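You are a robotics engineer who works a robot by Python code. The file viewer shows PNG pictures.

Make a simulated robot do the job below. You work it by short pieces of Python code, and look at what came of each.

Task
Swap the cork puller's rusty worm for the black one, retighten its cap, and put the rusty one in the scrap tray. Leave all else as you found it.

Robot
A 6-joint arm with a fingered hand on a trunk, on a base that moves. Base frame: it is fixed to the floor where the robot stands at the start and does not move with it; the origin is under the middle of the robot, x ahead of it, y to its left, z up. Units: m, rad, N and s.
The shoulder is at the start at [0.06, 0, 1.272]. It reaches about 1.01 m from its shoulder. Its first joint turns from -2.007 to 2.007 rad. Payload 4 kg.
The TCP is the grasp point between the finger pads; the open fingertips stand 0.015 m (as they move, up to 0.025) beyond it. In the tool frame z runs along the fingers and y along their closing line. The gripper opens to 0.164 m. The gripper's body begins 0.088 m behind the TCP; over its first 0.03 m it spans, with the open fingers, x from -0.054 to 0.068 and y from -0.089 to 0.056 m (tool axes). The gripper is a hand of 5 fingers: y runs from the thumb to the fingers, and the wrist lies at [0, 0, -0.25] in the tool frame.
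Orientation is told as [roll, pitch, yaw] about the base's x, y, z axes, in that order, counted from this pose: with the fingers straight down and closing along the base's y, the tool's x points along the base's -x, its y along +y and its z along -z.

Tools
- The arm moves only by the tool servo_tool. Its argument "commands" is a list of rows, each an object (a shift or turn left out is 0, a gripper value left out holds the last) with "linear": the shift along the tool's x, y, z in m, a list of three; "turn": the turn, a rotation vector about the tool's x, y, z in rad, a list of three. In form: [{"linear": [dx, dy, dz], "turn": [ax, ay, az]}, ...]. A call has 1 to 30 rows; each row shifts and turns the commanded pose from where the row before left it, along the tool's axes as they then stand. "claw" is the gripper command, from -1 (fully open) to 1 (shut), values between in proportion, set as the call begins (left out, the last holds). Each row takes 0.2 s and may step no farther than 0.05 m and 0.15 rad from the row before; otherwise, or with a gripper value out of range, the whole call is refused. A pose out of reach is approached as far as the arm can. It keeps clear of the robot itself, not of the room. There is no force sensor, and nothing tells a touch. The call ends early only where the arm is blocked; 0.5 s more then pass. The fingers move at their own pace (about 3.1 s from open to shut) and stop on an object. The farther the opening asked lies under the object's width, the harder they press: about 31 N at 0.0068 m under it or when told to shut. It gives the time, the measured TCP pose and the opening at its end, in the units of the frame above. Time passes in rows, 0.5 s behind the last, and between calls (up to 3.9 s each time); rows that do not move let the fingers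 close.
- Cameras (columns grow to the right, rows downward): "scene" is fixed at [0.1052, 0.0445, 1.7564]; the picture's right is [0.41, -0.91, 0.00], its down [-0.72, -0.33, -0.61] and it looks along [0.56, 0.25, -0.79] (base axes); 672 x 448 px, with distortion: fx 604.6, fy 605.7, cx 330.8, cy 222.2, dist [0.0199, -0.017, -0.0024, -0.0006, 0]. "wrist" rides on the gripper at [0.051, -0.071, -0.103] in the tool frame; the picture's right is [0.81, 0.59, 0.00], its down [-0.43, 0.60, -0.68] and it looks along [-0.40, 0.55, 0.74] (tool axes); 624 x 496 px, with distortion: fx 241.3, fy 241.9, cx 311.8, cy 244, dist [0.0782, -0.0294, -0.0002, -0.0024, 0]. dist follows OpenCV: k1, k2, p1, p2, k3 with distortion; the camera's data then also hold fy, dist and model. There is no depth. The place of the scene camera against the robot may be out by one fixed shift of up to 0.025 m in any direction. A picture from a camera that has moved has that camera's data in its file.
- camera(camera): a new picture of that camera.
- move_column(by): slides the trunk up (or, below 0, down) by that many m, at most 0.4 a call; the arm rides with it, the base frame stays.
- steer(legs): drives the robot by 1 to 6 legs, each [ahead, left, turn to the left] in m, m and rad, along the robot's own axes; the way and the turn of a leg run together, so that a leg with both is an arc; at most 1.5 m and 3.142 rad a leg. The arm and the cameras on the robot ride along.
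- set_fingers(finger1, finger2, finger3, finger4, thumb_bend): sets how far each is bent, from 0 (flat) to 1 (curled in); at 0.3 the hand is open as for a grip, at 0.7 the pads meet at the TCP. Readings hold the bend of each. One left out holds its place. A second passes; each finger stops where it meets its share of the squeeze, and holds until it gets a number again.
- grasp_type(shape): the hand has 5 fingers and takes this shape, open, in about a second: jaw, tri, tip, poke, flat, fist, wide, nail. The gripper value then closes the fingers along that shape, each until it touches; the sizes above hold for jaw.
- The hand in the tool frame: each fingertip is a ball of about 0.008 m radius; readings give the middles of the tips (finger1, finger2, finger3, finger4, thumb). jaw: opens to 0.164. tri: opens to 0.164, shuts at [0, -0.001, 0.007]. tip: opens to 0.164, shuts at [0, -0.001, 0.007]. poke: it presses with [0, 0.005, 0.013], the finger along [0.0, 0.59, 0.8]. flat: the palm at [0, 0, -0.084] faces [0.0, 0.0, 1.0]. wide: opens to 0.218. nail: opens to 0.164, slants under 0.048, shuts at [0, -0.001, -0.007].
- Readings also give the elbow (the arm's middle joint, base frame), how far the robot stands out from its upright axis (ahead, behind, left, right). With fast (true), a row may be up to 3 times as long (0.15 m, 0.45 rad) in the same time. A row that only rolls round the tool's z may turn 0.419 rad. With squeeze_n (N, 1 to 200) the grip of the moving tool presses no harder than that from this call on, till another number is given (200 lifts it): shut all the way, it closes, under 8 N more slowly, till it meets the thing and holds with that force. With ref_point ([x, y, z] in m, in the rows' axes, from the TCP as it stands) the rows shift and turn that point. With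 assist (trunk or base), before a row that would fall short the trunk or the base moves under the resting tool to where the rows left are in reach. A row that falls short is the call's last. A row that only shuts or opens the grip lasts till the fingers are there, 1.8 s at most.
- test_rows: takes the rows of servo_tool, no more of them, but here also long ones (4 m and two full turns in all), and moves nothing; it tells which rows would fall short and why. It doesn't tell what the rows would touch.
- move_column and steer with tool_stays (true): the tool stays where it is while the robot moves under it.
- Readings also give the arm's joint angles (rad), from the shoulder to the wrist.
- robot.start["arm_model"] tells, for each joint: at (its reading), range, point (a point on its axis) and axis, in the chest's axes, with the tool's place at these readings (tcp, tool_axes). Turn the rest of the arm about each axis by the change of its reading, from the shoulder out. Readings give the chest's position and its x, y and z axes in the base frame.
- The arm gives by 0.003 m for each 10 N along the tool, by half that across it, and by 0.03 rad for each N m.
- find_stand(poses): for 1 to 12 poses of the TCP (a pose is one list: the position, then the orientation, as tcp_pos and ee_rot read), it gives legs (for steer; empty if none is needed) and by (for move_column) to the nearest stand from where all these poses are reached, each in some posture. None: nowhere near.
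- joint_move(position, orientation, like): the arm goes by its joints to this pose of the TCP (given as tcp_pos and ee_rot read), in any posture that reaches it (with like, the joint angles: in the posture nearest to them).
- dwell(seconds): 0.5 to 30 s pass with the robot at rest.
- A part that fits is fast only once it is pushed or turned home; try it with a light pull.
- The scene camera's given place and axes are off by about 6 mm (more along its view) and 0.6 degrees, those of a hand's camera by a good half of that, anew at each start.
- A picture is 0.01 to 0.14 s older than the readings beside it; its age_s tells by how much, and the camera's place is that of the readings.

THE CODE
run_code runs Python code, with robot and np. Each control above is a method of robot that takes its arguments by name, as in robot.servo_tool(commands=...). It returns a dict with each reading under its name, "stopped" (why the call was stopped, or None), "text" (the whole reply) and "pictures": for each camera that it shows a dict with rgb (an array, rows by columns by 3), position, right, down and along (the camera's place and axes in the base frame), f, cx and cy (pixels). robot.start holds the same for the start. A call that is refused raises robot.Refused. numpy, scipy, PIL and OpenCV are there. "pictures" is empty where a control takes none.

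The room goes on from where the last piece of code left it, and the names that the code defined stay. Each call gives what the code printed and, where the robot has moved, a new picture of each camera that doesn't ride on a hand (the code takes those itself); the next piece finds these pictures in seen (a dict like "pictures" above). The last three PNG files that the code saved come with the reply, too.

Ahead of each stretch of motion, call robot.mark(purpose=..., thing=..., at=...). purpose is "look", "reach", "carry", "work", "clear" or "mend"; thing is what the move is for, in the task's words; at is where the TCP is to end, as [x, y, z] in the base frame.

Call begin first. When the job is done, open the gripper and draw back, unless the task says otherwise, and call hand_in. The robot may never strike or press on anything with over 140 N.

Request:
begin()

```text
The code runs in /workdir/runs/start0.
time: 0.0
tcp_pos: [0.4962, -0.1529, 1.1313]
ee_rot: [0.0, 0.003, 0.0]
gripper_width: 0.164
shape: jaw
bend: [0.3, 0.3, 0.3, 0.3, 0.3]
fingertips: [[0.0845, -0.0282, 0.0065], [0.0525, 0.073, 0.0077], [-0.0535, 0.0732, 0.0071], [-0.0851, -0.0273, 0.0081], [0.0002, -0.0899, 0.0073]]
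joint angles: [0.342, 0.241, 0.0, 2.007, 0.0, 0.894, -1.913]
elbow: [0.1761, -0.0426, 1.6067]
trunk travel left (down, up): [-0.8, 0.19]
robot x, y, heading: [0.0005, -0.0007, -0.002]
stands out: [0.593, 0.332, 0.308, 0.308]
chest position: [0.0005, -0.0005, 1.272]
chest axes: [[1.0, 0.0, -0.0011], [0.0, 1.0, -0.0003], [0.0011, 0.0003, 1.0]]
at 0 s; pictures: scene
```

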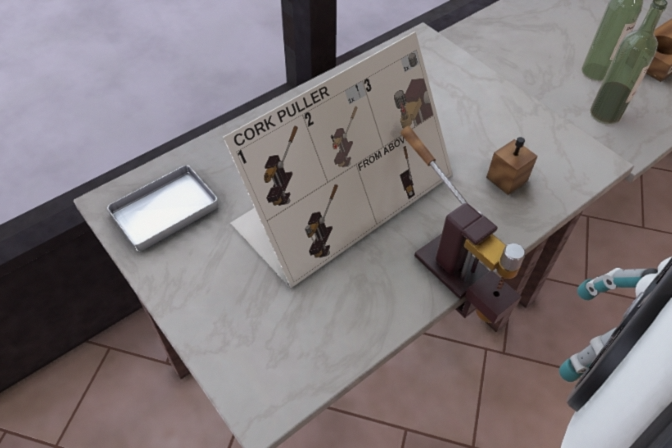

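```python
from PIL import Image
import cv2, json
print(robot.start.keys())
print(robot.start['arm_model'])
s=robot.start['pictures']['scene']
print({k:v for k,v in s.items() if k!='rgb'})
Image.fromarray(s['rgb']).crop((210,20,470,300)).resize((1300,1400),Image.LANCZOS).save('a.png')
Image.fromarray(s['rgb']).crop((390,110,570,340)).resize((1080,1380),Image.LANCZOS).save('b.png')
w=robot.camera(camera='wrist')['pictures']['wrist']
print({k:v for k,v in w.items() if k!='rgb'})
Image.fromarray(w['rgb']).resize((1248,992),Image.LANCZOS).save('c.png')
```

```text
dict_keys(['stopped', 'text', 'time', 'tcp_pos', 'ee_rot', 'gripper_width', 'shape', 'bend', 'fingertips', 'joint angles', 'elbow', 'trunk travel left (down, up)', 'robot x, y, heading', 'stands out', 'chest position', 'chest axes', 'pictures', 'arm_model'])
{'at': [0.34156, 0.24051, 0.0, 2.00765, -0.00017, 0.89343, -1.91218], 'range': [[-1.95477, 1.95477], [-0.31416, 2.70526], [0.0, 0.0], [0.03491, 2.56563], [-2.86234, 2.86234], [-1.41372, 1.41372], [-3.00197, 3.00197]], 'point': [[0.0587, -0.0004, -0.0996], [0.0586, -0.0004, 0.0004], [0.0822, -0.0089, 0.1032], [0.173, -0.0414, 0.3338], [0.2911, -0.0833, 0.2832], [0.4931, -0.1549, 0.1112], [0.4932, -0.1549, 0.0412]], 'axis': [[0.0011, 0.0003, -1.0], [0.3349, 0.9423, 0.0007], [0.0, 0.0, 0.0], [0.3349, 0.9423, 0.0007], [0.7349, -0.2608, -0.626], [0.3348, 0.9423, 0.0006], [0.001, 0.0003, -1.0]], 'slides': [False, False, False, False, False, False, False], 'tcp': [0.4934, -0.1549, -0.1388], 'tool_axes': [[-1.0, 0.0, -0.001], [0.0, 1.0, 0.0003], [0.001, 0.0003, -1.0]]}
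{'position': array([0.1052, 0.0445, 1.7564]), 'right': array([ 0.4105, -0.9119,  0.    ]), 'down': array([-0.7234, -0.3256, -0.6088]), 'along': array([ 0.5552,  0.2499, -0.7933]), 'f': 604.6, 'cx': 330.8, 'cy': 222.2, 'fy': 605.7, 'dist': array([ 0.0199, -0.017 , -0.0024, -0.0006,  0.    ]), 'model': 'radial', 'age_s': 0.03}
{'position': array([ 0.4443, -0.2248,  1.235 ]), 'right': array([-0.8097,  0.5868,  0.001 ]), 'down': array([0.4332, 0.5968, 0.6755]), 'along': array([ 0.3958,  0.5473, -0.7375]), 'f': 241.3, 'cx': 311.8, 'cy': 244.0, 'fy': 241.9, 'dist': array([ 0.0782, -0.0294, -0.0002, -0.0024,  0.    ]), 'model': 'radial', 'age_s': 0.033}
at 0 s; pictures: a.png, b.png, c.png
```

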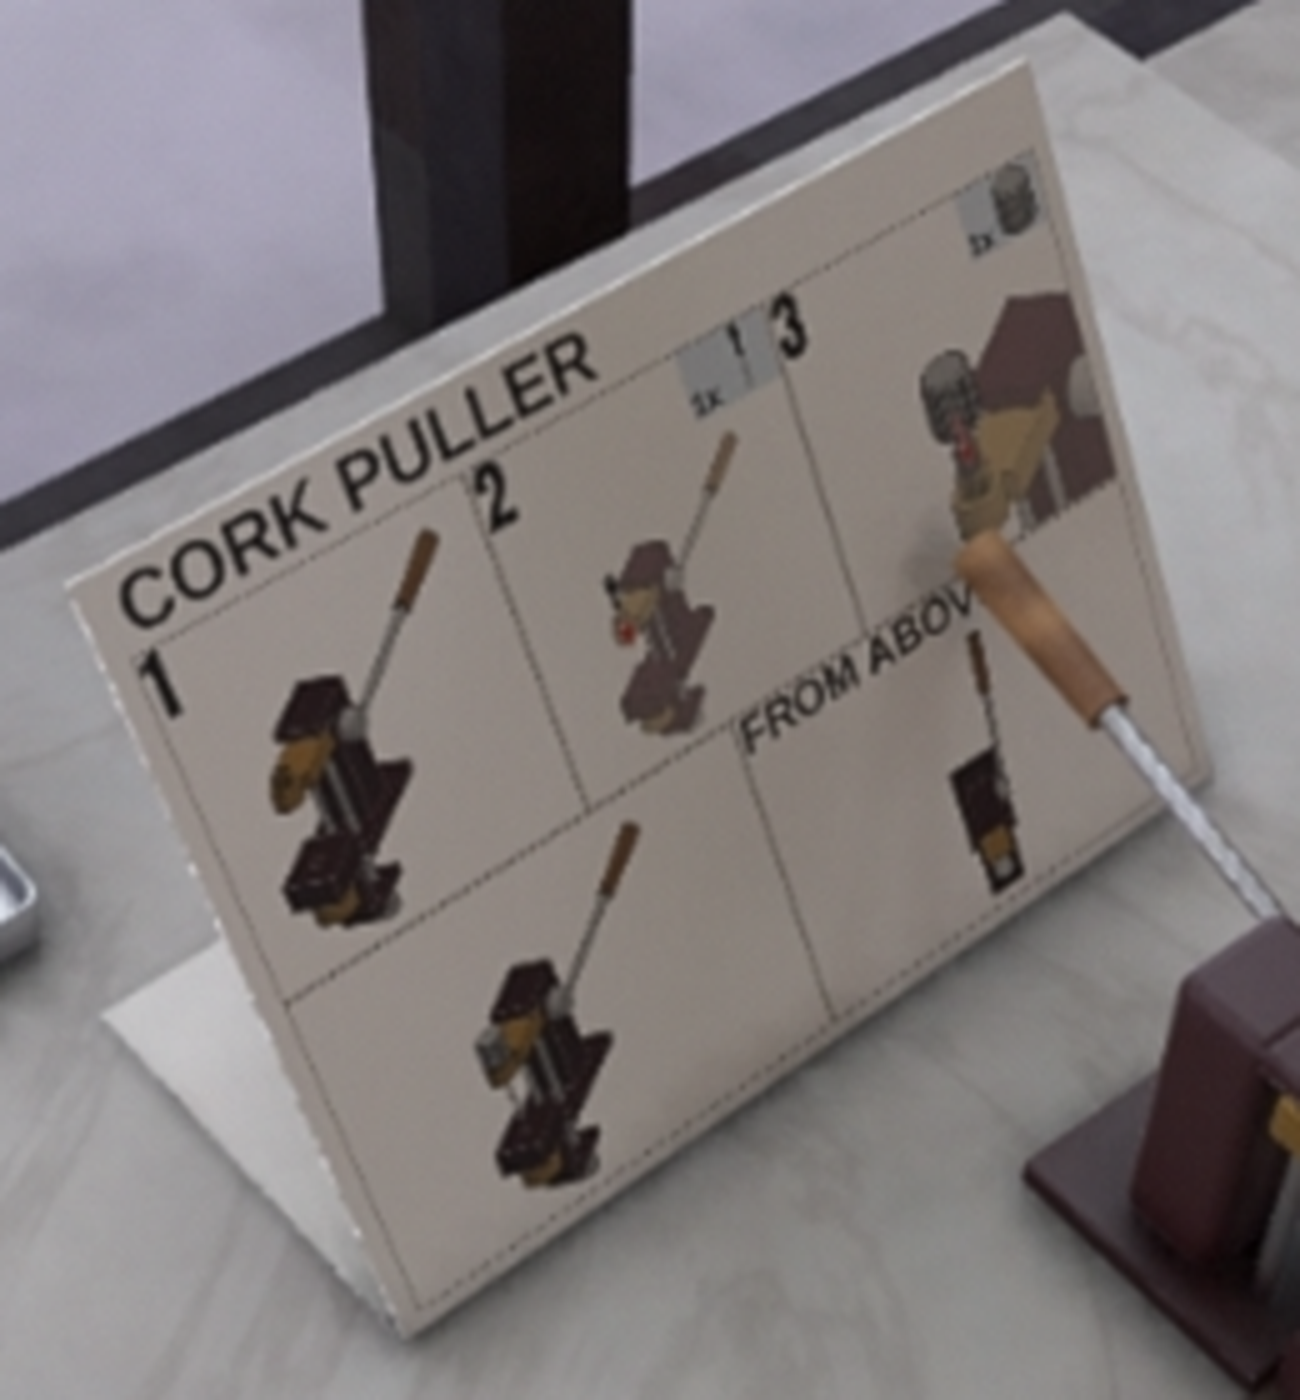

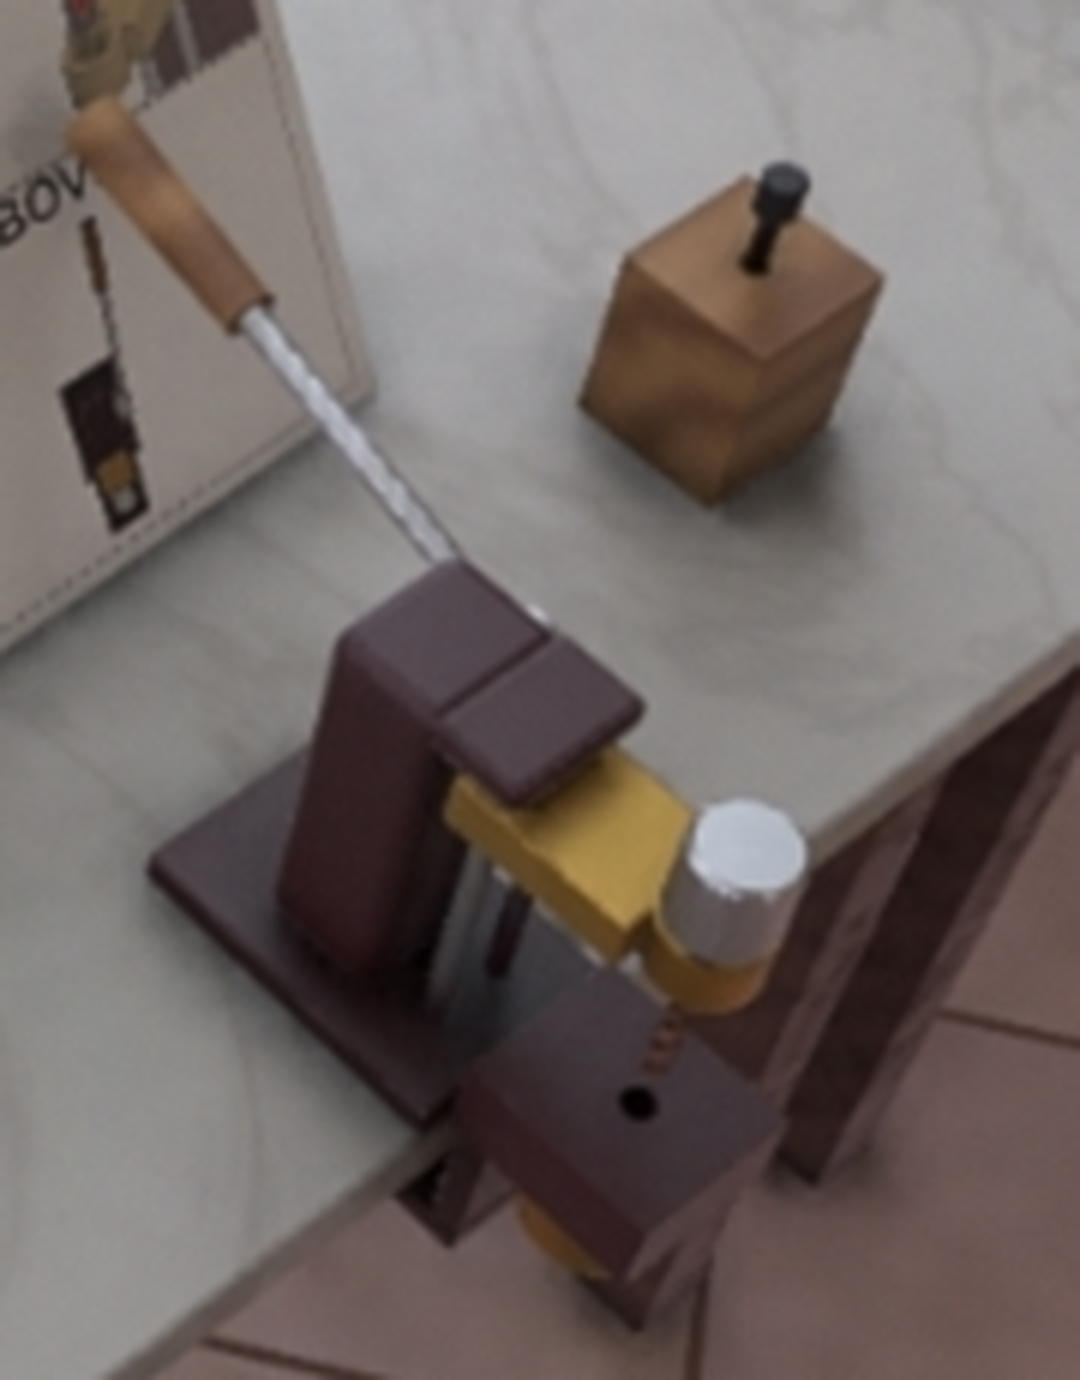

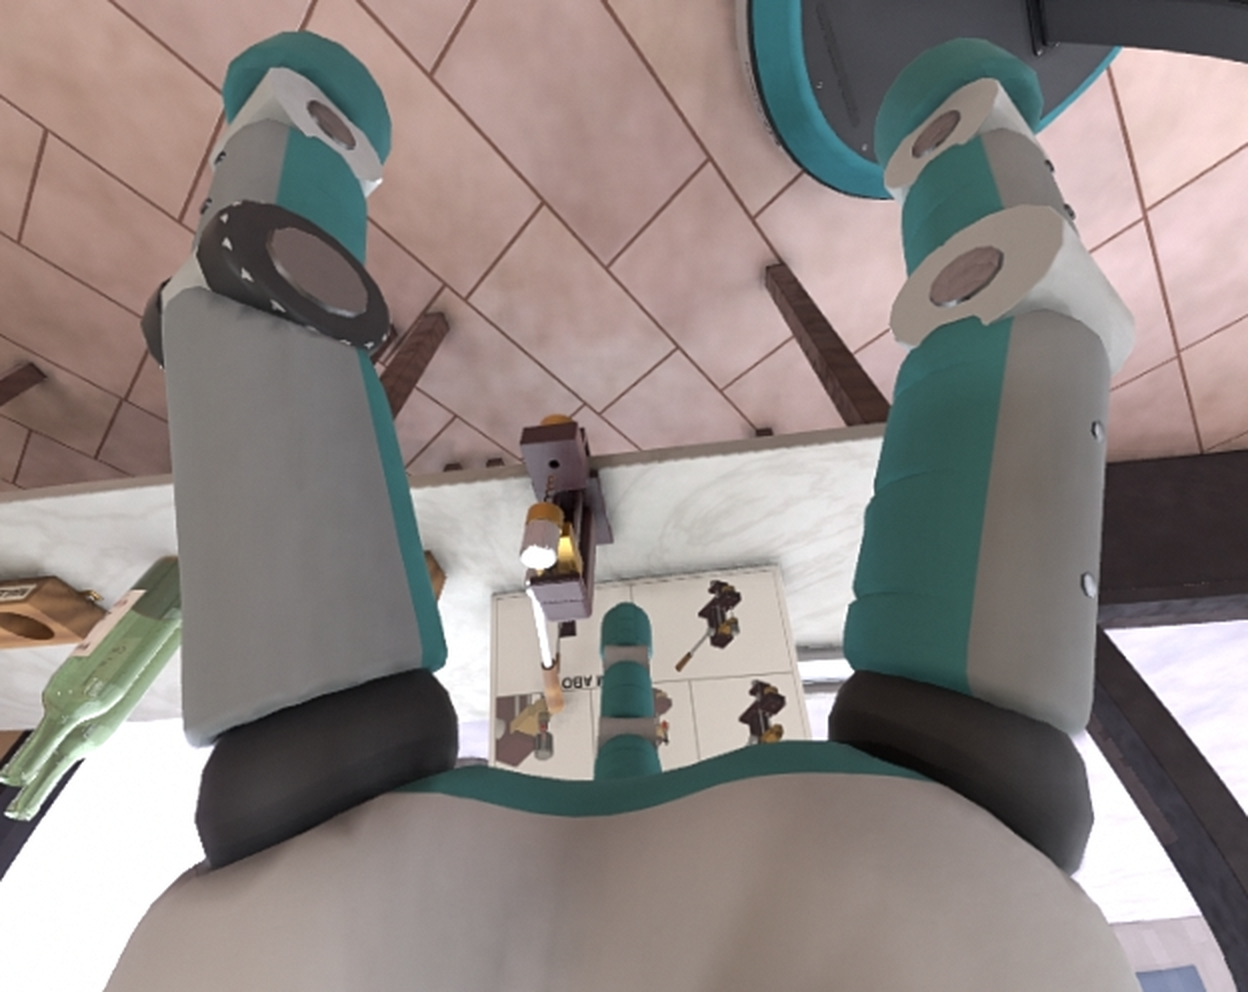

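```python
from scipy.spatial.transform import Rotation as Rot
def K(p): return np.array([[p['f'],0,p['cx']],[0,p.get('fy',p['f']),p['cy']],[0,0,1]])
def Rc(p): return np.array([p['right'],p['down'],p['along']]).T
def ray(p,uv):
    n=cv2.undistortPointsIter(np.array([[uv]],float),K(p),np.array(p['dist']),None,None,(3,100,1e-9))[0,0]
    d=Rc(p)@np.array([n[0],n[1],1]); return np.array(p['position']),d/np.linalg.norm(d)
def proj(p,X):
    X=np.atleast_2d(X); Xc=(X-p['position'])@Rc(p)
    return cv2.projectPoints(Xc.astype(float),np.zeros(3),np.zeros(3),K(p),np.array(p['dist']))[0][:,0]
def tri(obs):
    A=np.zeros((3,3));b=np.zeros(3);rs=[ray(p,uv) for p,uv in obs]
    for o,d in rs:
        M=np.eye(3)-np.outer(d,d);A+=M;b+=M@o
    X=np.linalg.solve(A,b)
    return X,[round(float(np.linalg.norm(np.cross(X-o,d))),4) for o,d in rs]
def onz(p,uv,z):
    o,d=ray(p,uv);return o+d*(z-o[2])/d[2]
def crop(p,box,sc,name,grid=True,pts=None,gamma=1):
    rgb=p['rgb']
    if gamma!=1: rgb=(255*(rgb/255.)**gamma).astype(np.uint8)
    im=np.array(Image.fromarray(rgb).crop(box).resize(((box[2]-box[0])*sc,(box[3]-box[1])*sc),Image.BICUBIC))
    if grid:
        st=10 if sc>=5 else 20 if sc>=3 else 50
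        for u in range((box[0]//st+1)*st,box[2],st):
            x=int((u-box[0]+.5)*sc);cv2.line(im,(x,0),(x,10),(255,255,0),1);cv2.putText(im,str(u),(x-14,24),0,.45,(255,0,0),1)
        for v in range((box[1]//st+1)*st,box[3],st):
            y=int((v-box[1]+.5)*sc);cv2.line(im,(0,y),(10,y),(255,255,0),1);cv2.putText(im,str(v),(12,y+5),0,.45,(255,0,0),1)
    if pts is not None:
        for u,v in pts: cv2.circle(im,(int((u-box[0]+.5)*sc),int((v-box[1]+.5)*sc)),2,(0,255,0),-1)
    Image.fromarray(im).save(name)
s0=s;w0=w
crop(w0,(230,190,330,370),8,'a.png')
crop(s0,(410,190,540,340),9,'b.png',gamma=.7)
np.set_printoptions(precision=4,suppress=True)
print('cap top',tri([(s0,(514,251)),(w0,(269.5,277))]))
print('hole',tri([(s0,(496,293.3)),(w0,(276.5,231.5))]))
print('card corner',tri([(s0,(290.5,287)),(w0,(389,282))]))
print('card corner',tri([(s0,(452,176)),(w0,(245.5,296.5))]))
```

```text
cap top (array([0.7167, 0.0059, 0.9573]), [0.0121, 0.0121])
hole (array([0.7142, 0.0042, 0.8318]), [0.0112, 0.0112])
card corner (array([0.5946, 0.3475, 0.8036]), [0.0095, 0.0095])
card corner (array([0.9894, 0.1651, 0.7902]), [0.0087, 0.0087])
at 0 s; pictures: a.png, b.png
```

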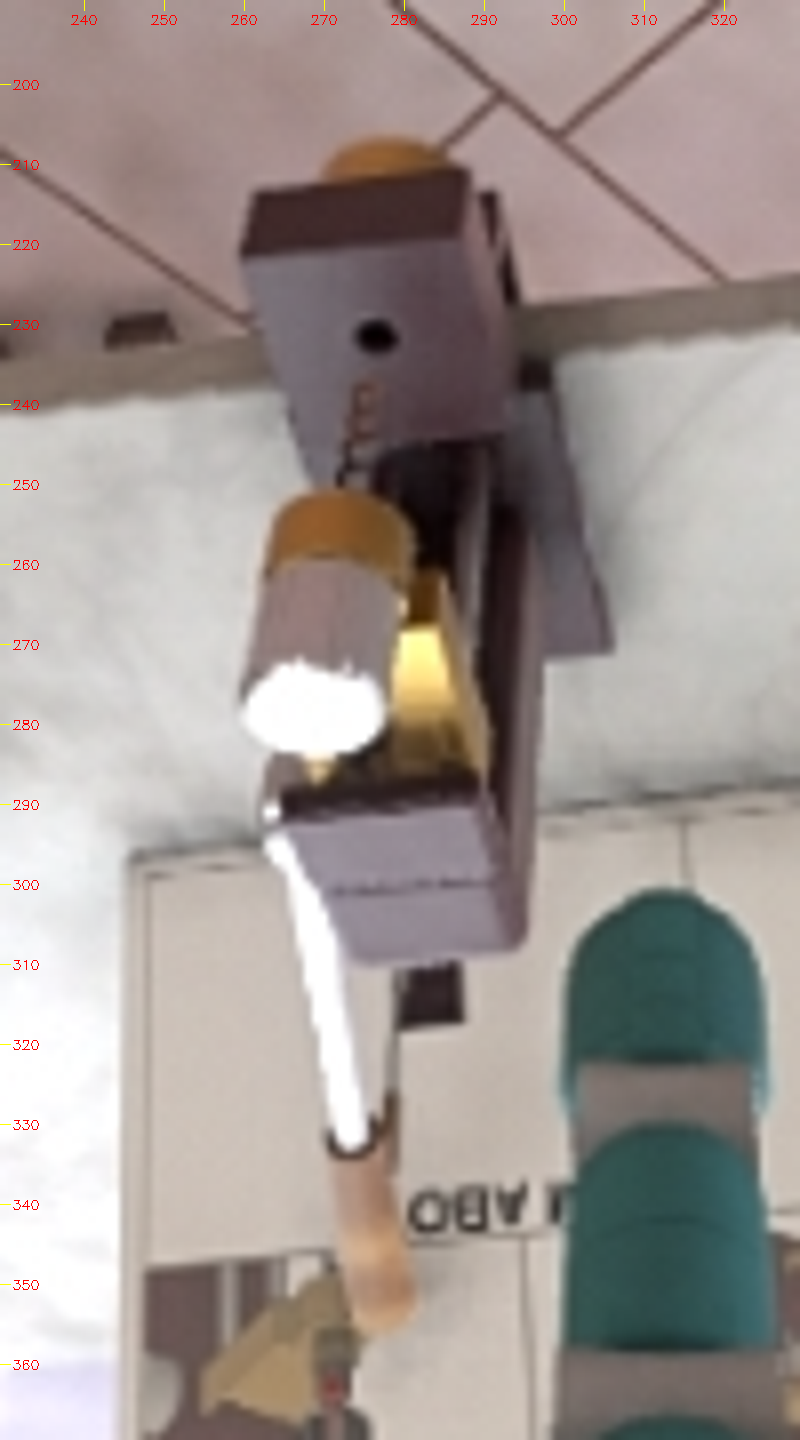

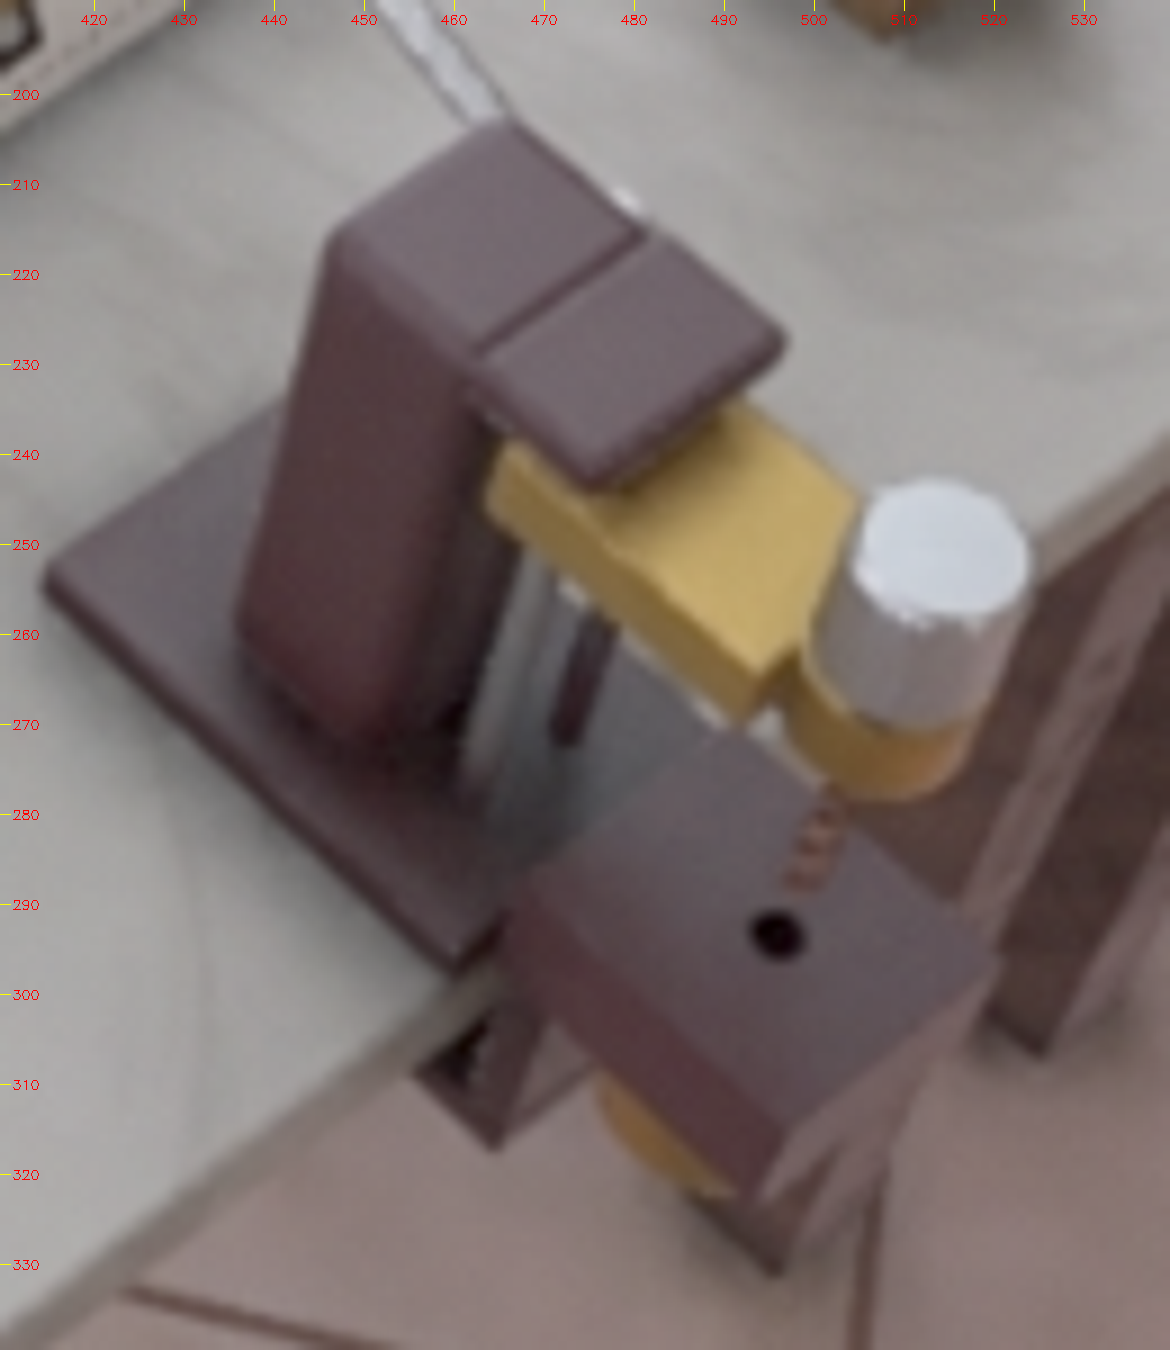

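```python
R0=np.diag([-1.,1,-1])
def Rof(e): return Rot.from_euler('xyz',e).as_matrix()@R0
def eof(R): return Rot.from_matrix(R@R0.T).as_euler('xyz')
st=robot.start
tips=np.array(st['tcp_pos'])+np.array(st['fingertips'])@Rof(st['ee_rot']).T
print(tips); pp=proj(s0,tips);print(pp)
crop(s0,(545,250,672,420),8,'a.png',pts=pp)
pw=proj(w0,tips);print(pw)
crop(w0,(0,0,624,496),2,'b.png',pts=pw)
crop(s0,(0,0,672,448),2,'c.png',gamma=.8)
```

```text
[[ 0.4117 -0.1811  1.1251]
 [ 0.4437 -0.0799  1.1238]
 [ 0.5497 -0.0797  1.124 ]
 [ 0.5813 -0.1802  1.1229]
 [ 0.496  -0.2428  1.124 ]]
[[657.7342 454.9339]
 [562.7903 388.4298]
 [580.4502 309.8083]
 [672.401  319.5455]
 [726.8135 405.4925]]
[[452.9756  73.6298]
 [441.8043 260.8855]
 [311.4056 312.6871]
 [181.8657 259.7199]
 [167.9196  70.5653]]
at 0 s; pictures: a.png, b.png, c.png
```

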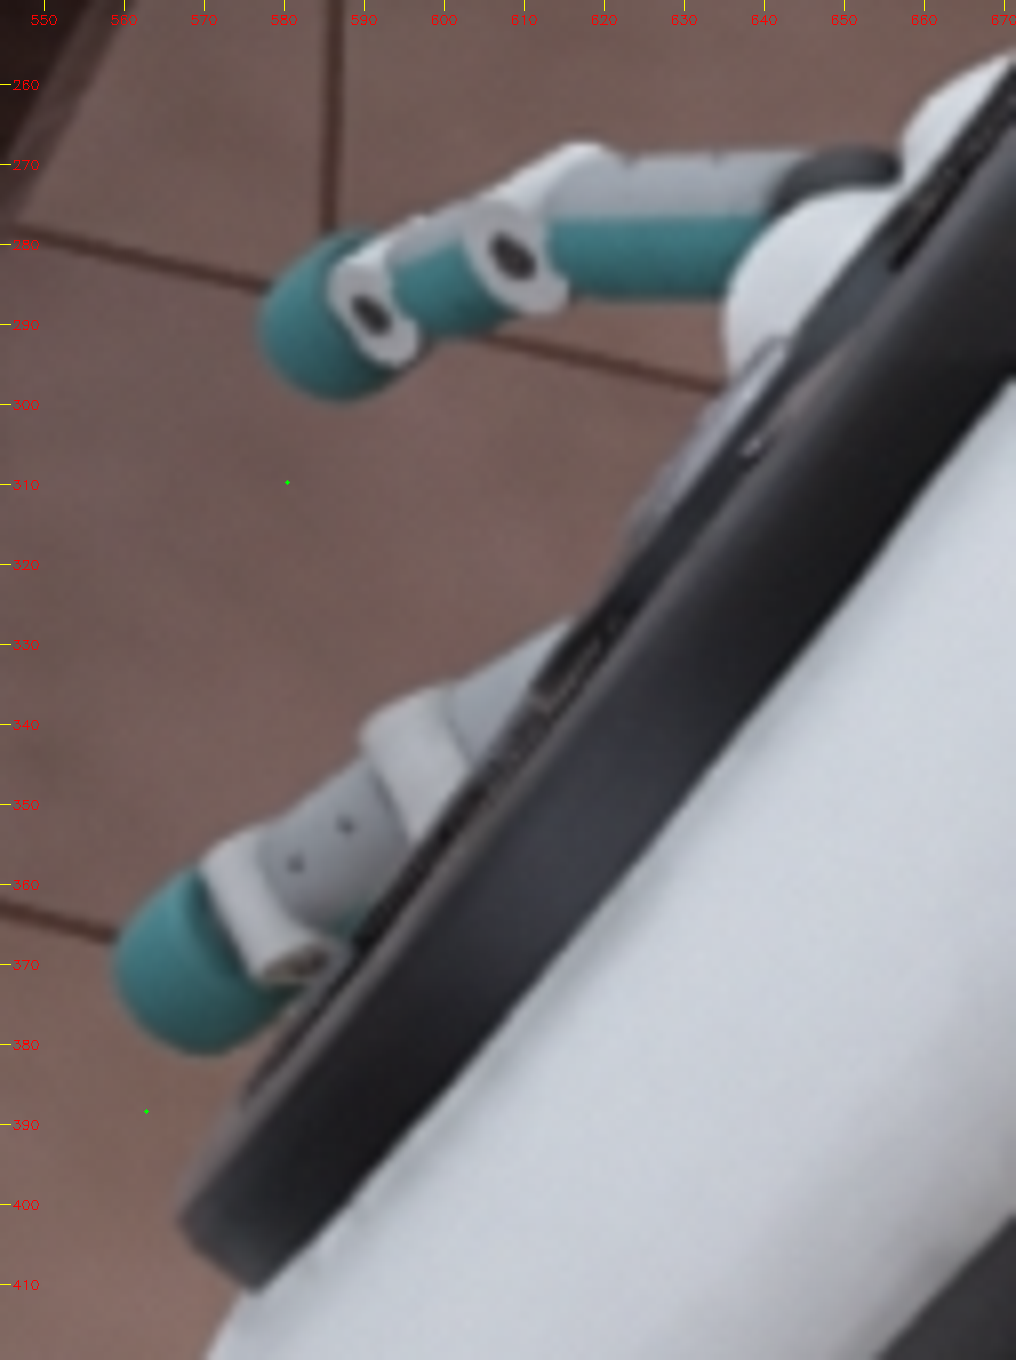

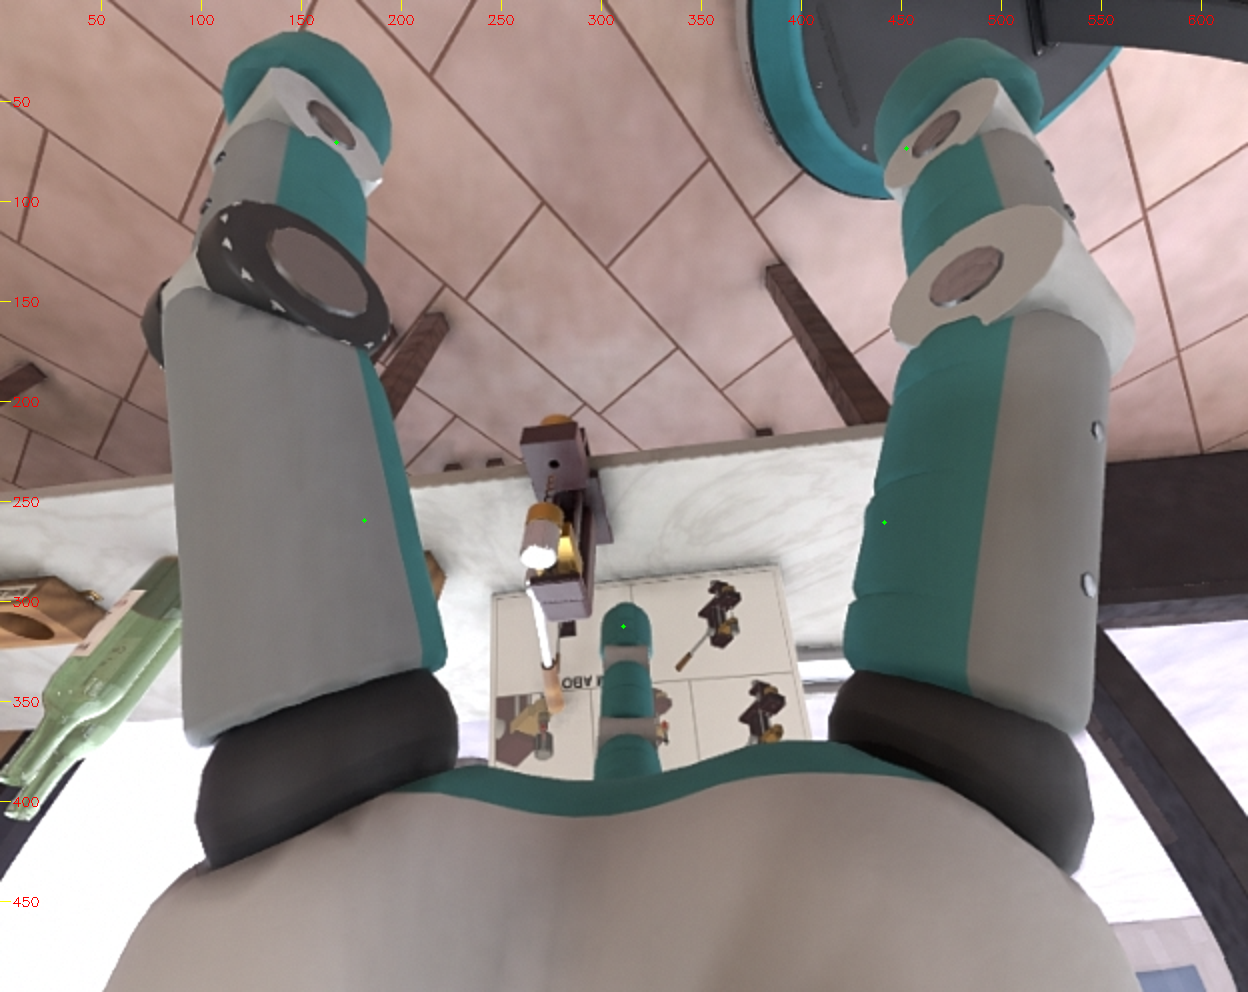

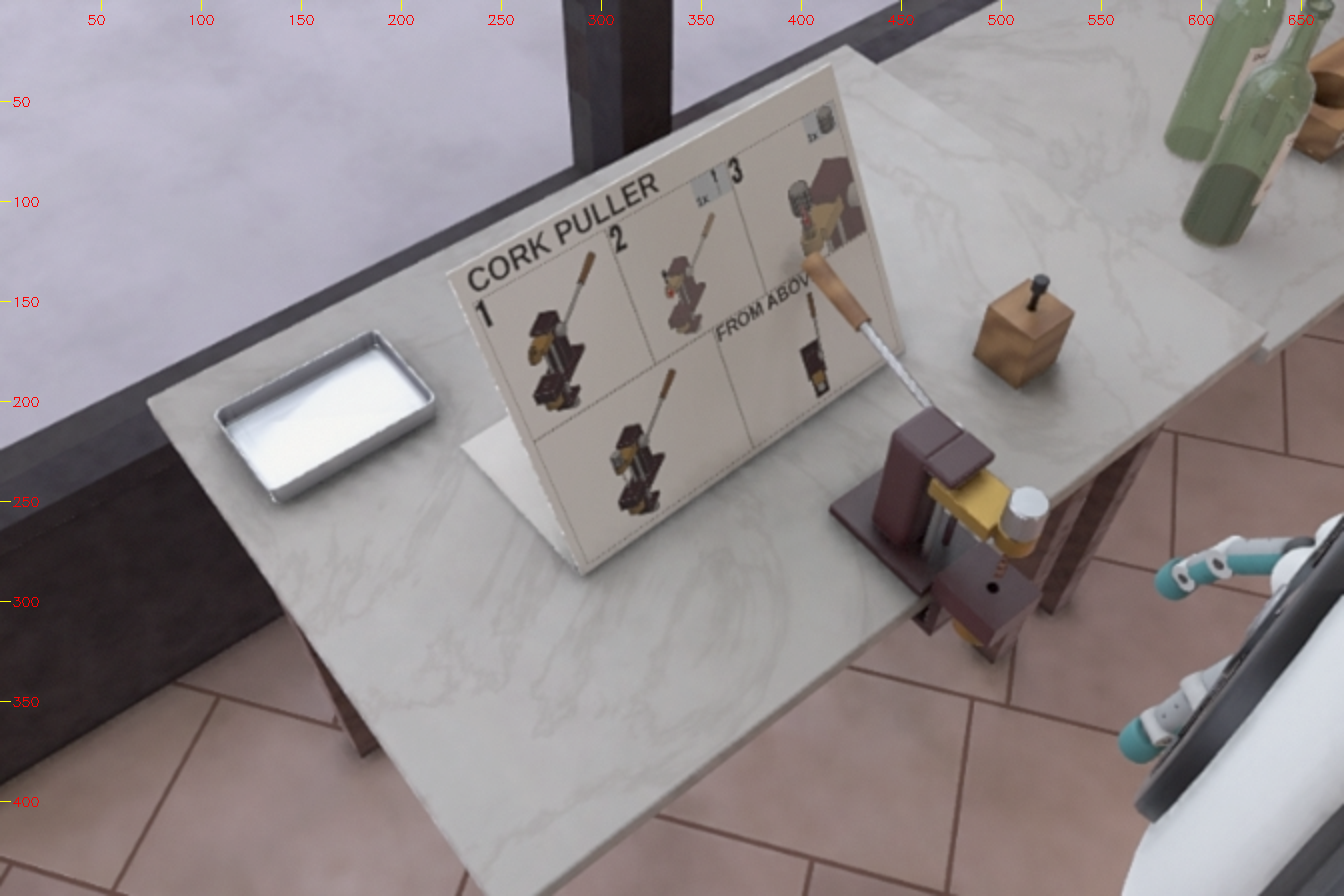

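```python
def ortho(p,z,x0,x1,y0,y1,res):
    xs=np.arange(x1,x0,-res);ys=np.arange(y1,y0,-res)
    X,Y=np.meshgrid(xs,ys,indexing='ij')
    P=np.stack([X.ravel(),Y.ravel(),np.full(X.size,z)],1)
    uv=proj(p,P).astype(np.float32)
    Pc=(P-p['position'])@Rc(p)
    bad=(Pc[:,2]<=0)|(np.hypot(Pc[:,0],Pc[:,1])>1.6*Pc[:,2]);uv[bad]=-10
    uv=uv.reshape(X.shape+(2,))
    im=cv2.remap(p['rgb'],uv[...,0],uv[...,1],cv2.INTER_CUBIC)
    for x in np.arange(np.ceil(x0*10)/10,x1,.1):
        r=int((x1-x)/res);cv2.line(im,(0,r),(12,r),(255,255,0));cv2.putText(im,'%.1f'%x,(14,r+4),0,.4,(255,0,0))
    for y in np.arange(np.ceil(y0*10)/10,y1,.1):
        c=int((y1-y)/res);cv2.line(im,(c,0),(c,12),(255,255,0));cv2.putText(im,'%.1f'%y,(c-10,24),0,.4,(255,0,0))
    return im
a=ortho(s0,0,0,1.7,-.6,1.2,.0025);b=ortho(w0,0,0,1.7,-.6,1.2,.0025)
Image.fromarray(np.hstack([a,b])).save('a.png')
crop(s0,(480,125,545,200),16,'b.png',gamma=.6)
crop(w0,(180,70,420,250),6,'c.png')
```

```text
at 0 s; pictures: a.png, b.png, c.png
```

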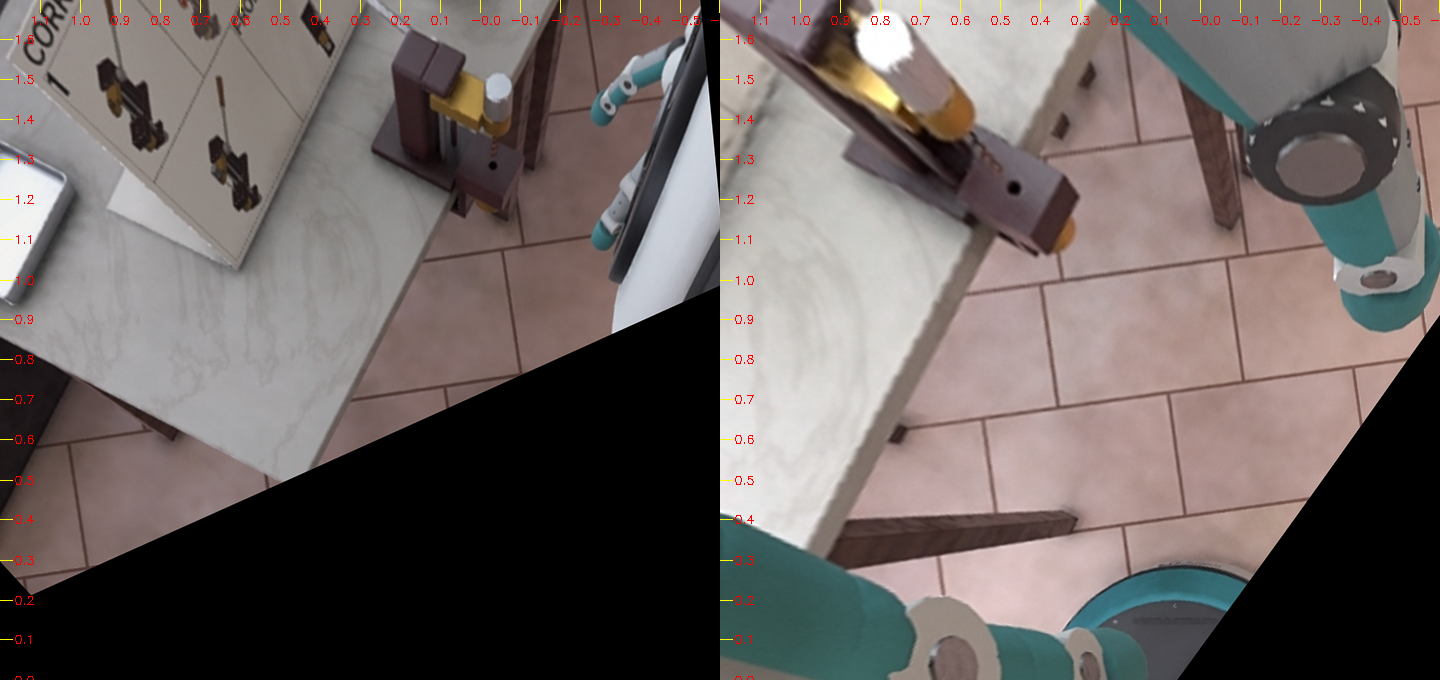

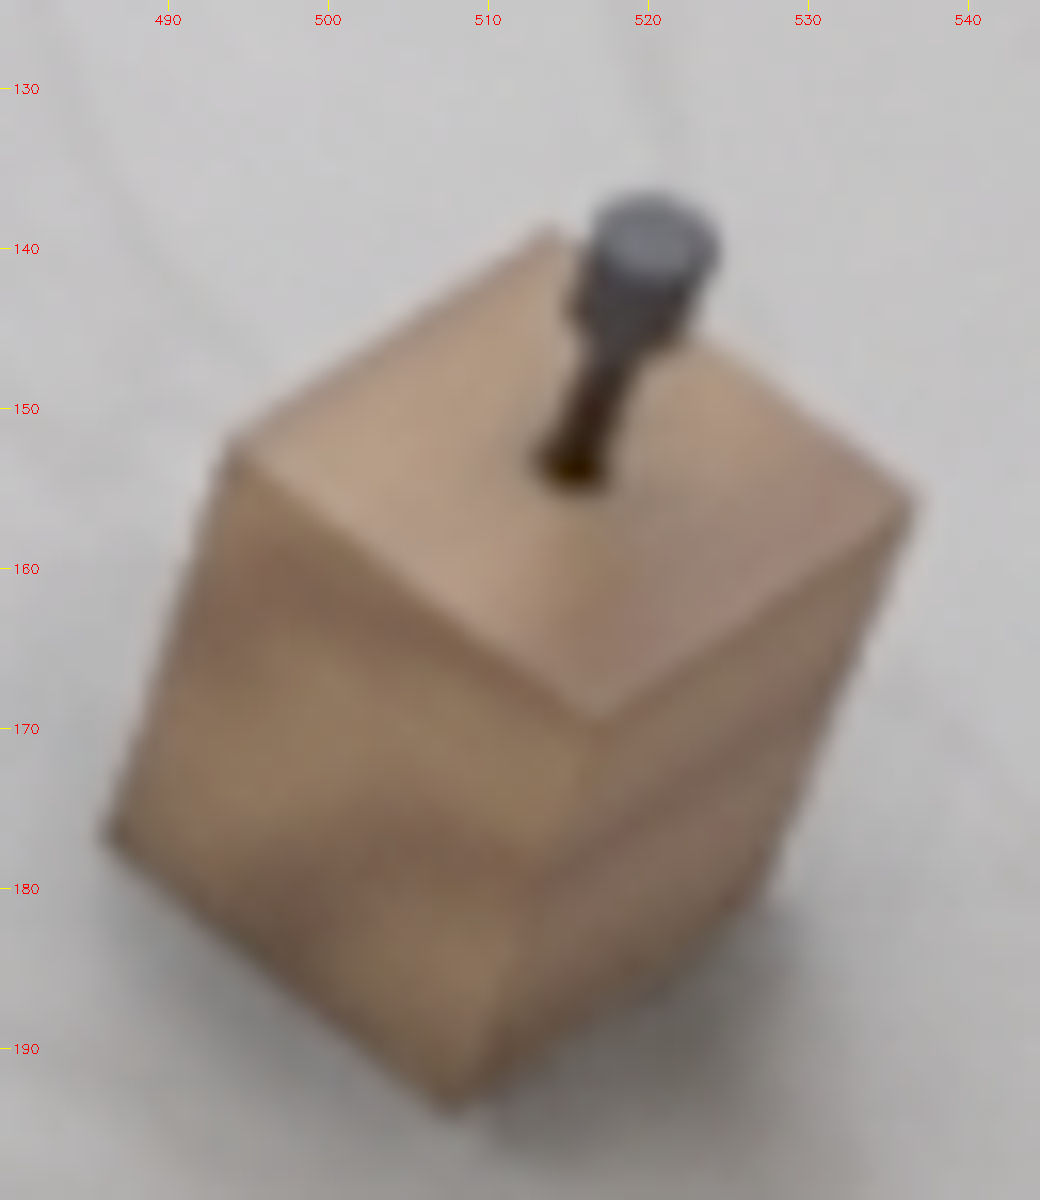

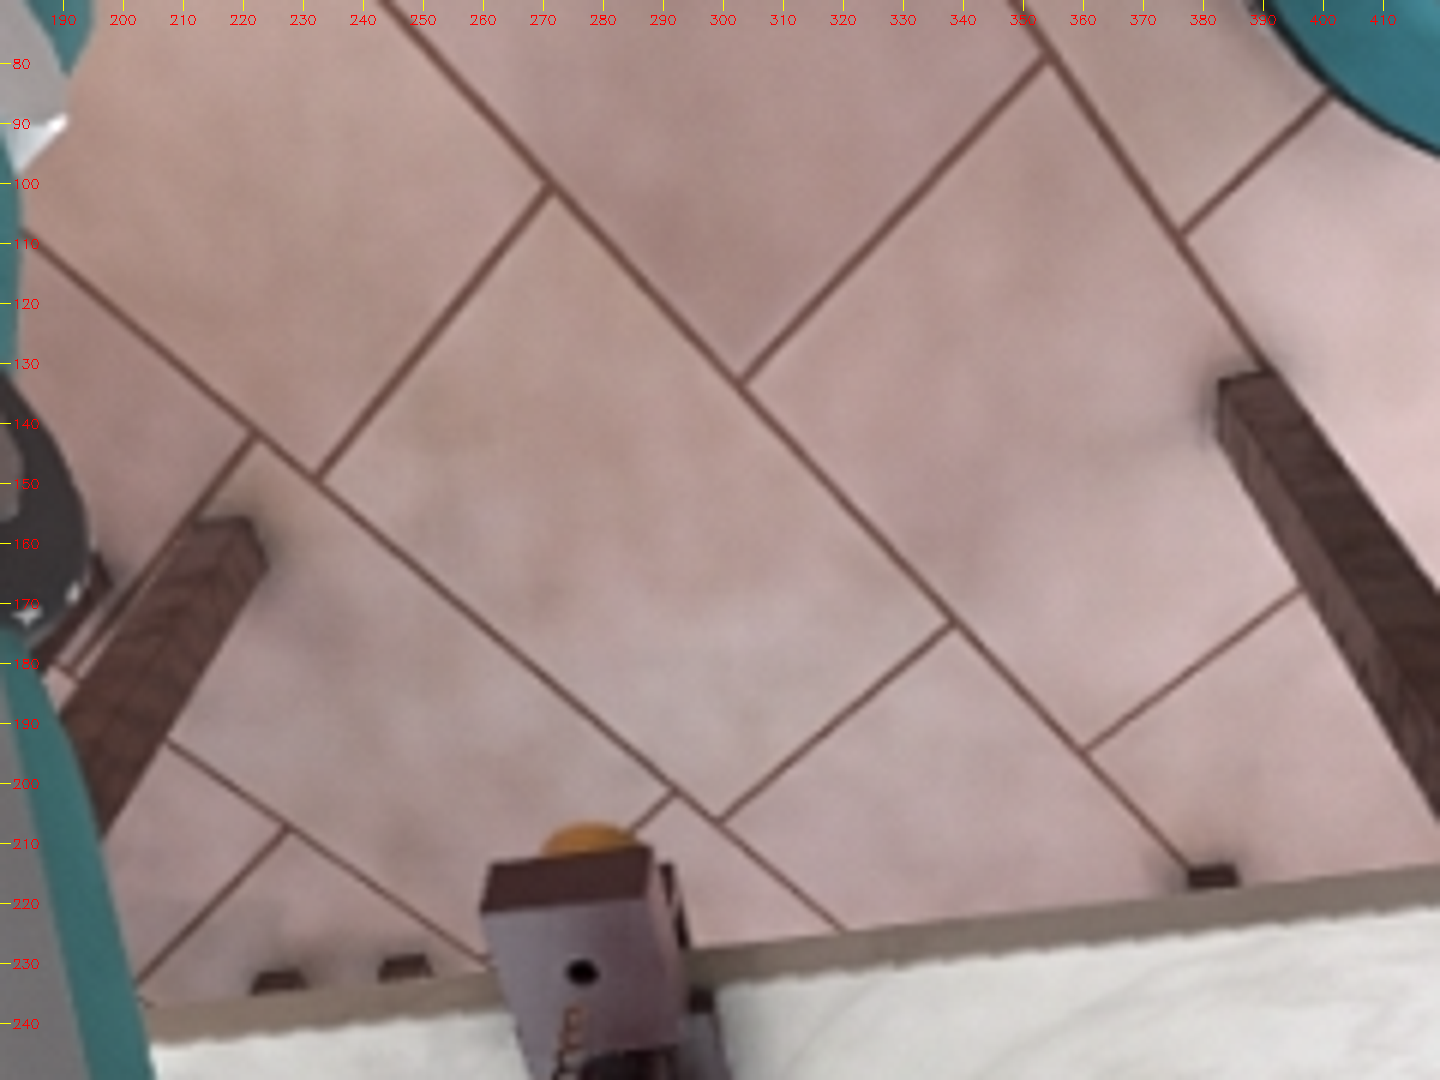

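```python
from scipy.optimize import least_squares
def adj(p,d):
    q=dict(p);q['position']=np.array(p['position'])+d[:3]
    R=Rot.from_rotvec(d[3:6]).as_matrix()@Rc(p)
    u,_,vt=np.linalg.svd(R);R=u@vt
    q['right'],q['down'],q['along']=R.T;return q
cor={'cap':((514,250.5),(268.8,278)),'hole':((496,293.3),(276.5,231.5)),'cardL':((291,287),(389,282)),'cardR':((452,176),(245.5,296.5)),
'plateBL':((414,254.5),(306,271)),'blkFL':((497,315),(287.5,218.5)),'blkFR':((520.5,297),(259.5,221.5)),'topFL':((476,242),(289.5,290)),'topFR':((496.5,227),(265,292)),
'f1':((486,350),(232.5,149.5)),'f2':((504.5,352.5),(222,142)),'f3':((405.5,429.5),(303,133)),'f4':((181,378),(385,213.5)),'f5':((495.5,331),(220.5,156))}
names=list(cor)
X0=np.array([tri([(s0,cor[n][0]),(w0,cor[n][1])])[0] for n in names])
def res(x):
    S=adj(s0,x[:6]);W=adj(w0,x[6:12]);X=x[12:].reshape(-1,3)
    r=[((proj(S,X)-[cor[n][0] for n in names])/.7).ravel(),((proj(W,X)-[cor[n][1] for n in names])/.6).ravel()]
    r.append([X[i,2]/.002 for i,n in enumerate(names) if n[0]=='f'])
    r.append([(X[2,2]-X[3,2])/.001,*((X[0,:2]-X[1,:2])/.001),(X[5,2]-X[6,2])/.001])
    r.append(((proj(S,tips[1:3])-[(569,370.5),(586.5,290)])/2).ravel())
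    r+= [x[:3]/.016,x[3:6]/.007,x[6:9]/.003,x[9:12]/.005]
    return np.concatenate(r)
o=least_squares(res,np.r_[np.zeros(12),X0.ravel()],x_scale=.01)
print(o.x[:12],o.cost);
for n,X in zip(names,o.x[12:].reshape(-1,3)):print(n,X)
dS=o.x[:6];S0=adj(s0,dS)
zt=o.x[12:].reshape(-1,3)[2:4,2].mean();print(zt)
for n,uv in dict(tabBL=(74,201),tabBR=(424,22.5),tabFR=(633,167),tabF=(268,447),trayFL=(138,251),trayFR=(217,206),trayBL=(109,212),trayBR=(188,170),blkF=(508,194),blkL=(486,177),blkR=(527,181),cardfoot=(231,223)).items():print(n,onz(S0,uv,zt))
```

```text
[-0.0129 -0.     -0.0209  0.     -0.0008 -0.0061  0.0006  0.0014  0.0004
  0.001   0.0012  0.0029] 5.8975050700755025
cap [0.6997 0.0018 0.9619]
hole [0.6997 0.0018 0.8338]
cardL [0.5831 0.3398 0.8055]
cardR [0.957  0.1535 0.8054]
plateBL [0.7371 0.1605 0.8116]
blkFL [ 0.6591 -0.0105  0.8332]
blkFR [ 0.7103 -0.0385  0.8332]
topFL [0.7012 0.0604 0.951 ]
topFR [0.7443 0.0381 0.9501]
f1 [ 1.0497 -0.0604  0.0001]
f2 [ 1.0642 -0.1145  0.0002]
f3 [ 0.7143  0.0845 -0.0001]
f4 [ 0.587   0.7571 -0.0001]
f5 [ 1.1257 -0.0716 -0.0001]
0.8054610438753482
tabBL [0.5874 0.8208 0.8055]
tabBR [1.4373 0.3761 0.8055]
tabFR [ 1.1314 -0.1824  0.8055]
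tabF [0.317  0.2472 0.8055]
trayFL [0.5379 0.6352 0.8055]
trayFR [0.6916 0.5558 0.8055]
trayBL [0.5926 0.7408 0.8055]
trayBR [0.7504 0.6593 0.8055]
blkF [0.9551 0.0369 0.8055]
blkL [0.9819 0.0892 0.8055]
blkR [1.0049 0.0099 0.8055]
cardfoot [0.6658 0.5095 0.8055]
at 0 s; pictures: none, as the robot has not moved
```

```python
W0=adj(w0,o.x[6:12])
eu=np.array([.885,-.467,0]);eu/=np.linalg.norm(eu);ev=np.array([-eu[1],eu[0],0])
def uvz(X): return np.array([X@eu,X@ev,X[2]])
def xyz(u,v,z): return u*eu+v*ev+np.array([0,0,z])
for n,a,b in [('lever tip',(405,129),(277.5,354)),('handle low',(432,163),(273.5,331)),('pivot',(480,212),(263.5,291))]:
    X,e=tri([(S0,a),(W0,b)]);print(n,X,uvz(X),e)
def onplane(p,uv,n,c):
    o_,d=ray(p,uv);return o_+d*(c-o_@n)/(d@n)
X=onplane(S0,(223.5,136),eu,.357);print('card TL',X,uvz(X))
X=onplane(S0,(415.5,32),eu,.775);print('card TR',X,uvz(X))
# block height
B=(onz(S0,(486,177),zt)+onz(S0,(527,181),zt))/2
def height(p,uv,xy):
    o_,d=ray(p,uv);t=(xy[:2]-o_[:2])@d[:2]/(d[:2]@d[:2]);X=o_+t*d;return X[2],np.linalg.norm(X[:2]-xy[:2])
print(B,uvz(B),height(S0,(515.2,153.8),B),height(S0,(520.4,139.7),B),height(S0,(518.8,144.3),B))
C=np.array([.6997,.0018,0])
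print('cap bottom',height(S0,(509.3,262.5),C),'carriage bottom',height(S0,(507,270.5),C),'tip',height(S0,(498.5,287),C))
am=robot.start['arm_model']
def fk(q,chest=np.zeros(3),Rch=np.eye(3),allp=False):
    R=np.eye(3);t=np.zeros(3);P=[]
    for i in range(7):
        a=np.array(am['axis'][i]);p=np.array(am['point'][i]);P.append(chest+Rch@(R@p+t))
        if np.linalg.norm(a)<.5: continue
        Ri=Rot.from_rotvec(a/np.linalg.norm(a)*(q[i]-am['at'][i])).as_matrix()
        t=t+R@(p-Ri@p);R=R@Ri
    pos=chest+Rch@(R@np.array(am['tcp'])+t);Rt=Rch@R@np.array(am['tool_axes']).T
    return (pos,Rt,P) if allp else (pos,Rt)
rng=np.array(am['range']);idx=[0,1,3,4,5,6]
def ik(pos,R,q0,chest,Rch):
    def f(x):
        q=np.zeros(7);q[idx]=x;p,Rt=fk(q,chest,Rch)
        return np.r_[p-pos,.3*Rot.from_matrix(Rt@R.T).as_rotvec()]
    r=least_squares(f,np.clip(np.array(q0)[idx],rng[idx,0]+1e-3,rng[idx,1]-1e-3),bounds=(rng[idx,0],rng[idx,1]))
    q=np.zeros(7);q[idx]=r.x;return q,float(np.linalg.norm(r.fun))
def Rz(a): return Rot.from_rotvec([0,0,a]).as_matrix()
ch=np.array([.30,-.2,1.272]);Rch=Rz(.6);q0=st['joint angles']
for n,p in dict(cap=(.7,0,.96),capup=(.7,0,1.1),blk=(.99,.05,.92),blkup=(.99,.05,1.08),park=xyz(.44,.43,.835),worm=xyz(.28,.47,.82)).items():
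    print(n,*ik(np.array(p),Rz(.5)@R0,q0,ch,Rch))
```

```text
lever tip [0.8947 0.2495 0.955 ] [0.6748 0.6382 0.955 ] [0.0005, 0.0005]
handle low [0.8515 0.1808 0.9352] [0.6687 0.5573 0.9352] [0.0, 0.0]
pivot [0.7937 0.073  0.9089] [0.6679 0.4349 0.9089] [0.0042, 0.0042]
card TL [0.6571 0.4803 1.0575] [0.357  0.7314 1.0575]
card TR [1.0286 0.2887 1.0645] [0.775  0.7354 1.0645]
[0.9934 0.0495 0.8055] [0.8554 0.5074 0.8055] (np.float64(0.8790795758318837), np.float64(9.220394833429379e-06)) (np.float64(0.9174954046859436), np.float64(0.0005253614626803073)) (np.float64(0.9052536155613421), np.float64(0.0005294455698547358))
cap bottom (np.float64(0.9299072234058098), np.float64(0.0004670613804257482)) carriage bottom (np.float64(0.9076618178854738), np.float64(0.0020067670225054615)) tip (np.float64(0.8548633088898352), np.float64(0.000235721376481647))
cap [ 0.1558  0.4791  0.      2.2665 -0.0014  0.397  -1.6252] 1.6417412008965e-10
capup [ 0.1556  0.1284  0.      2.2582 -0.0008  0.7559 -1.6258] 6.392897511050312e-11
blk [ 0.2735  1.1271  0.      1.1105 -0.0009  0.9049 -1.7437] 4.9088386409885584e-14
blkup [ 0.2734  0.8752  0.      1.1417 -0.0008  1.1255 -1.7438] 2.02898350951453e-09
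park [-0.3568  0.8666  0.      2.0598  0.0001  0.2162 -1.114 ] 1.930601784312394e-10
worm [-0.715   0.9557  0.      1.8858  0.0014  0.301  -0.7571] 2.967009187191462e-08
at 0 s; pictures: none, as the robot has not moved
```

```python
pics={}
def show(r):
    global last
    last=r
    for k in ['stopped','time','tcp_pos','ee_rot','gripper_width','bend','fingertips','joint angles','robot x, y, heading','chest position']:
        print(k,r.get(k))
def snap(name,cam='wrist'):
    r=robot.camera(camera=cam);p=r['pictures'][cam];p=dict(p)
    p['tcp']=np.array(r.get('tcp_pos',last['tcp_pos']));p['R']=Rof(r.get('ee_rot',last['ee_rot']));p['tips']=np.array(r.get('fingertips',last['fingertips']));pics[name]=p;return p
robot.mark(purpose='reach',thing="cork puller's cap",at=[0.70,0.002,0.96])
r=robot.steer(legs=[[0.230,-0.288,0.6]]);show(r)
w1=snap('w1');crop(w1,(0,0,624,496),2,'a.png')
print(w1['position'])
```

```text
stopped None
time 2.8
tcp_pos [0.7989, -0.0546, 1.1327]
ee_rot [0.0, 0.003, 0.593]
gripper_width 0.164
bend [0.3, 0.3, 0.3, 0.3, 0.3]
fingertips [[0.0845, -0.0282, 0.0065], [0.0525, 0.073, 0.0077], [-0.0535, 0.0732, 0.0071], [-0.0851, -0.0273, 0.0081], [0.0002, -0.0899, 0.0073]]
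joint angles [0.34, 0.243, 0.0, 2.005, -0.002, 0.895, -1.911]
robot x, y, heading [0.3012, -0.2043, 0.595]
chest position [0.3013, -0.2043, 1.2721]
[ 0.795  -0.1418  1.2349]
at 3 s; pictures: scene, a.png
```

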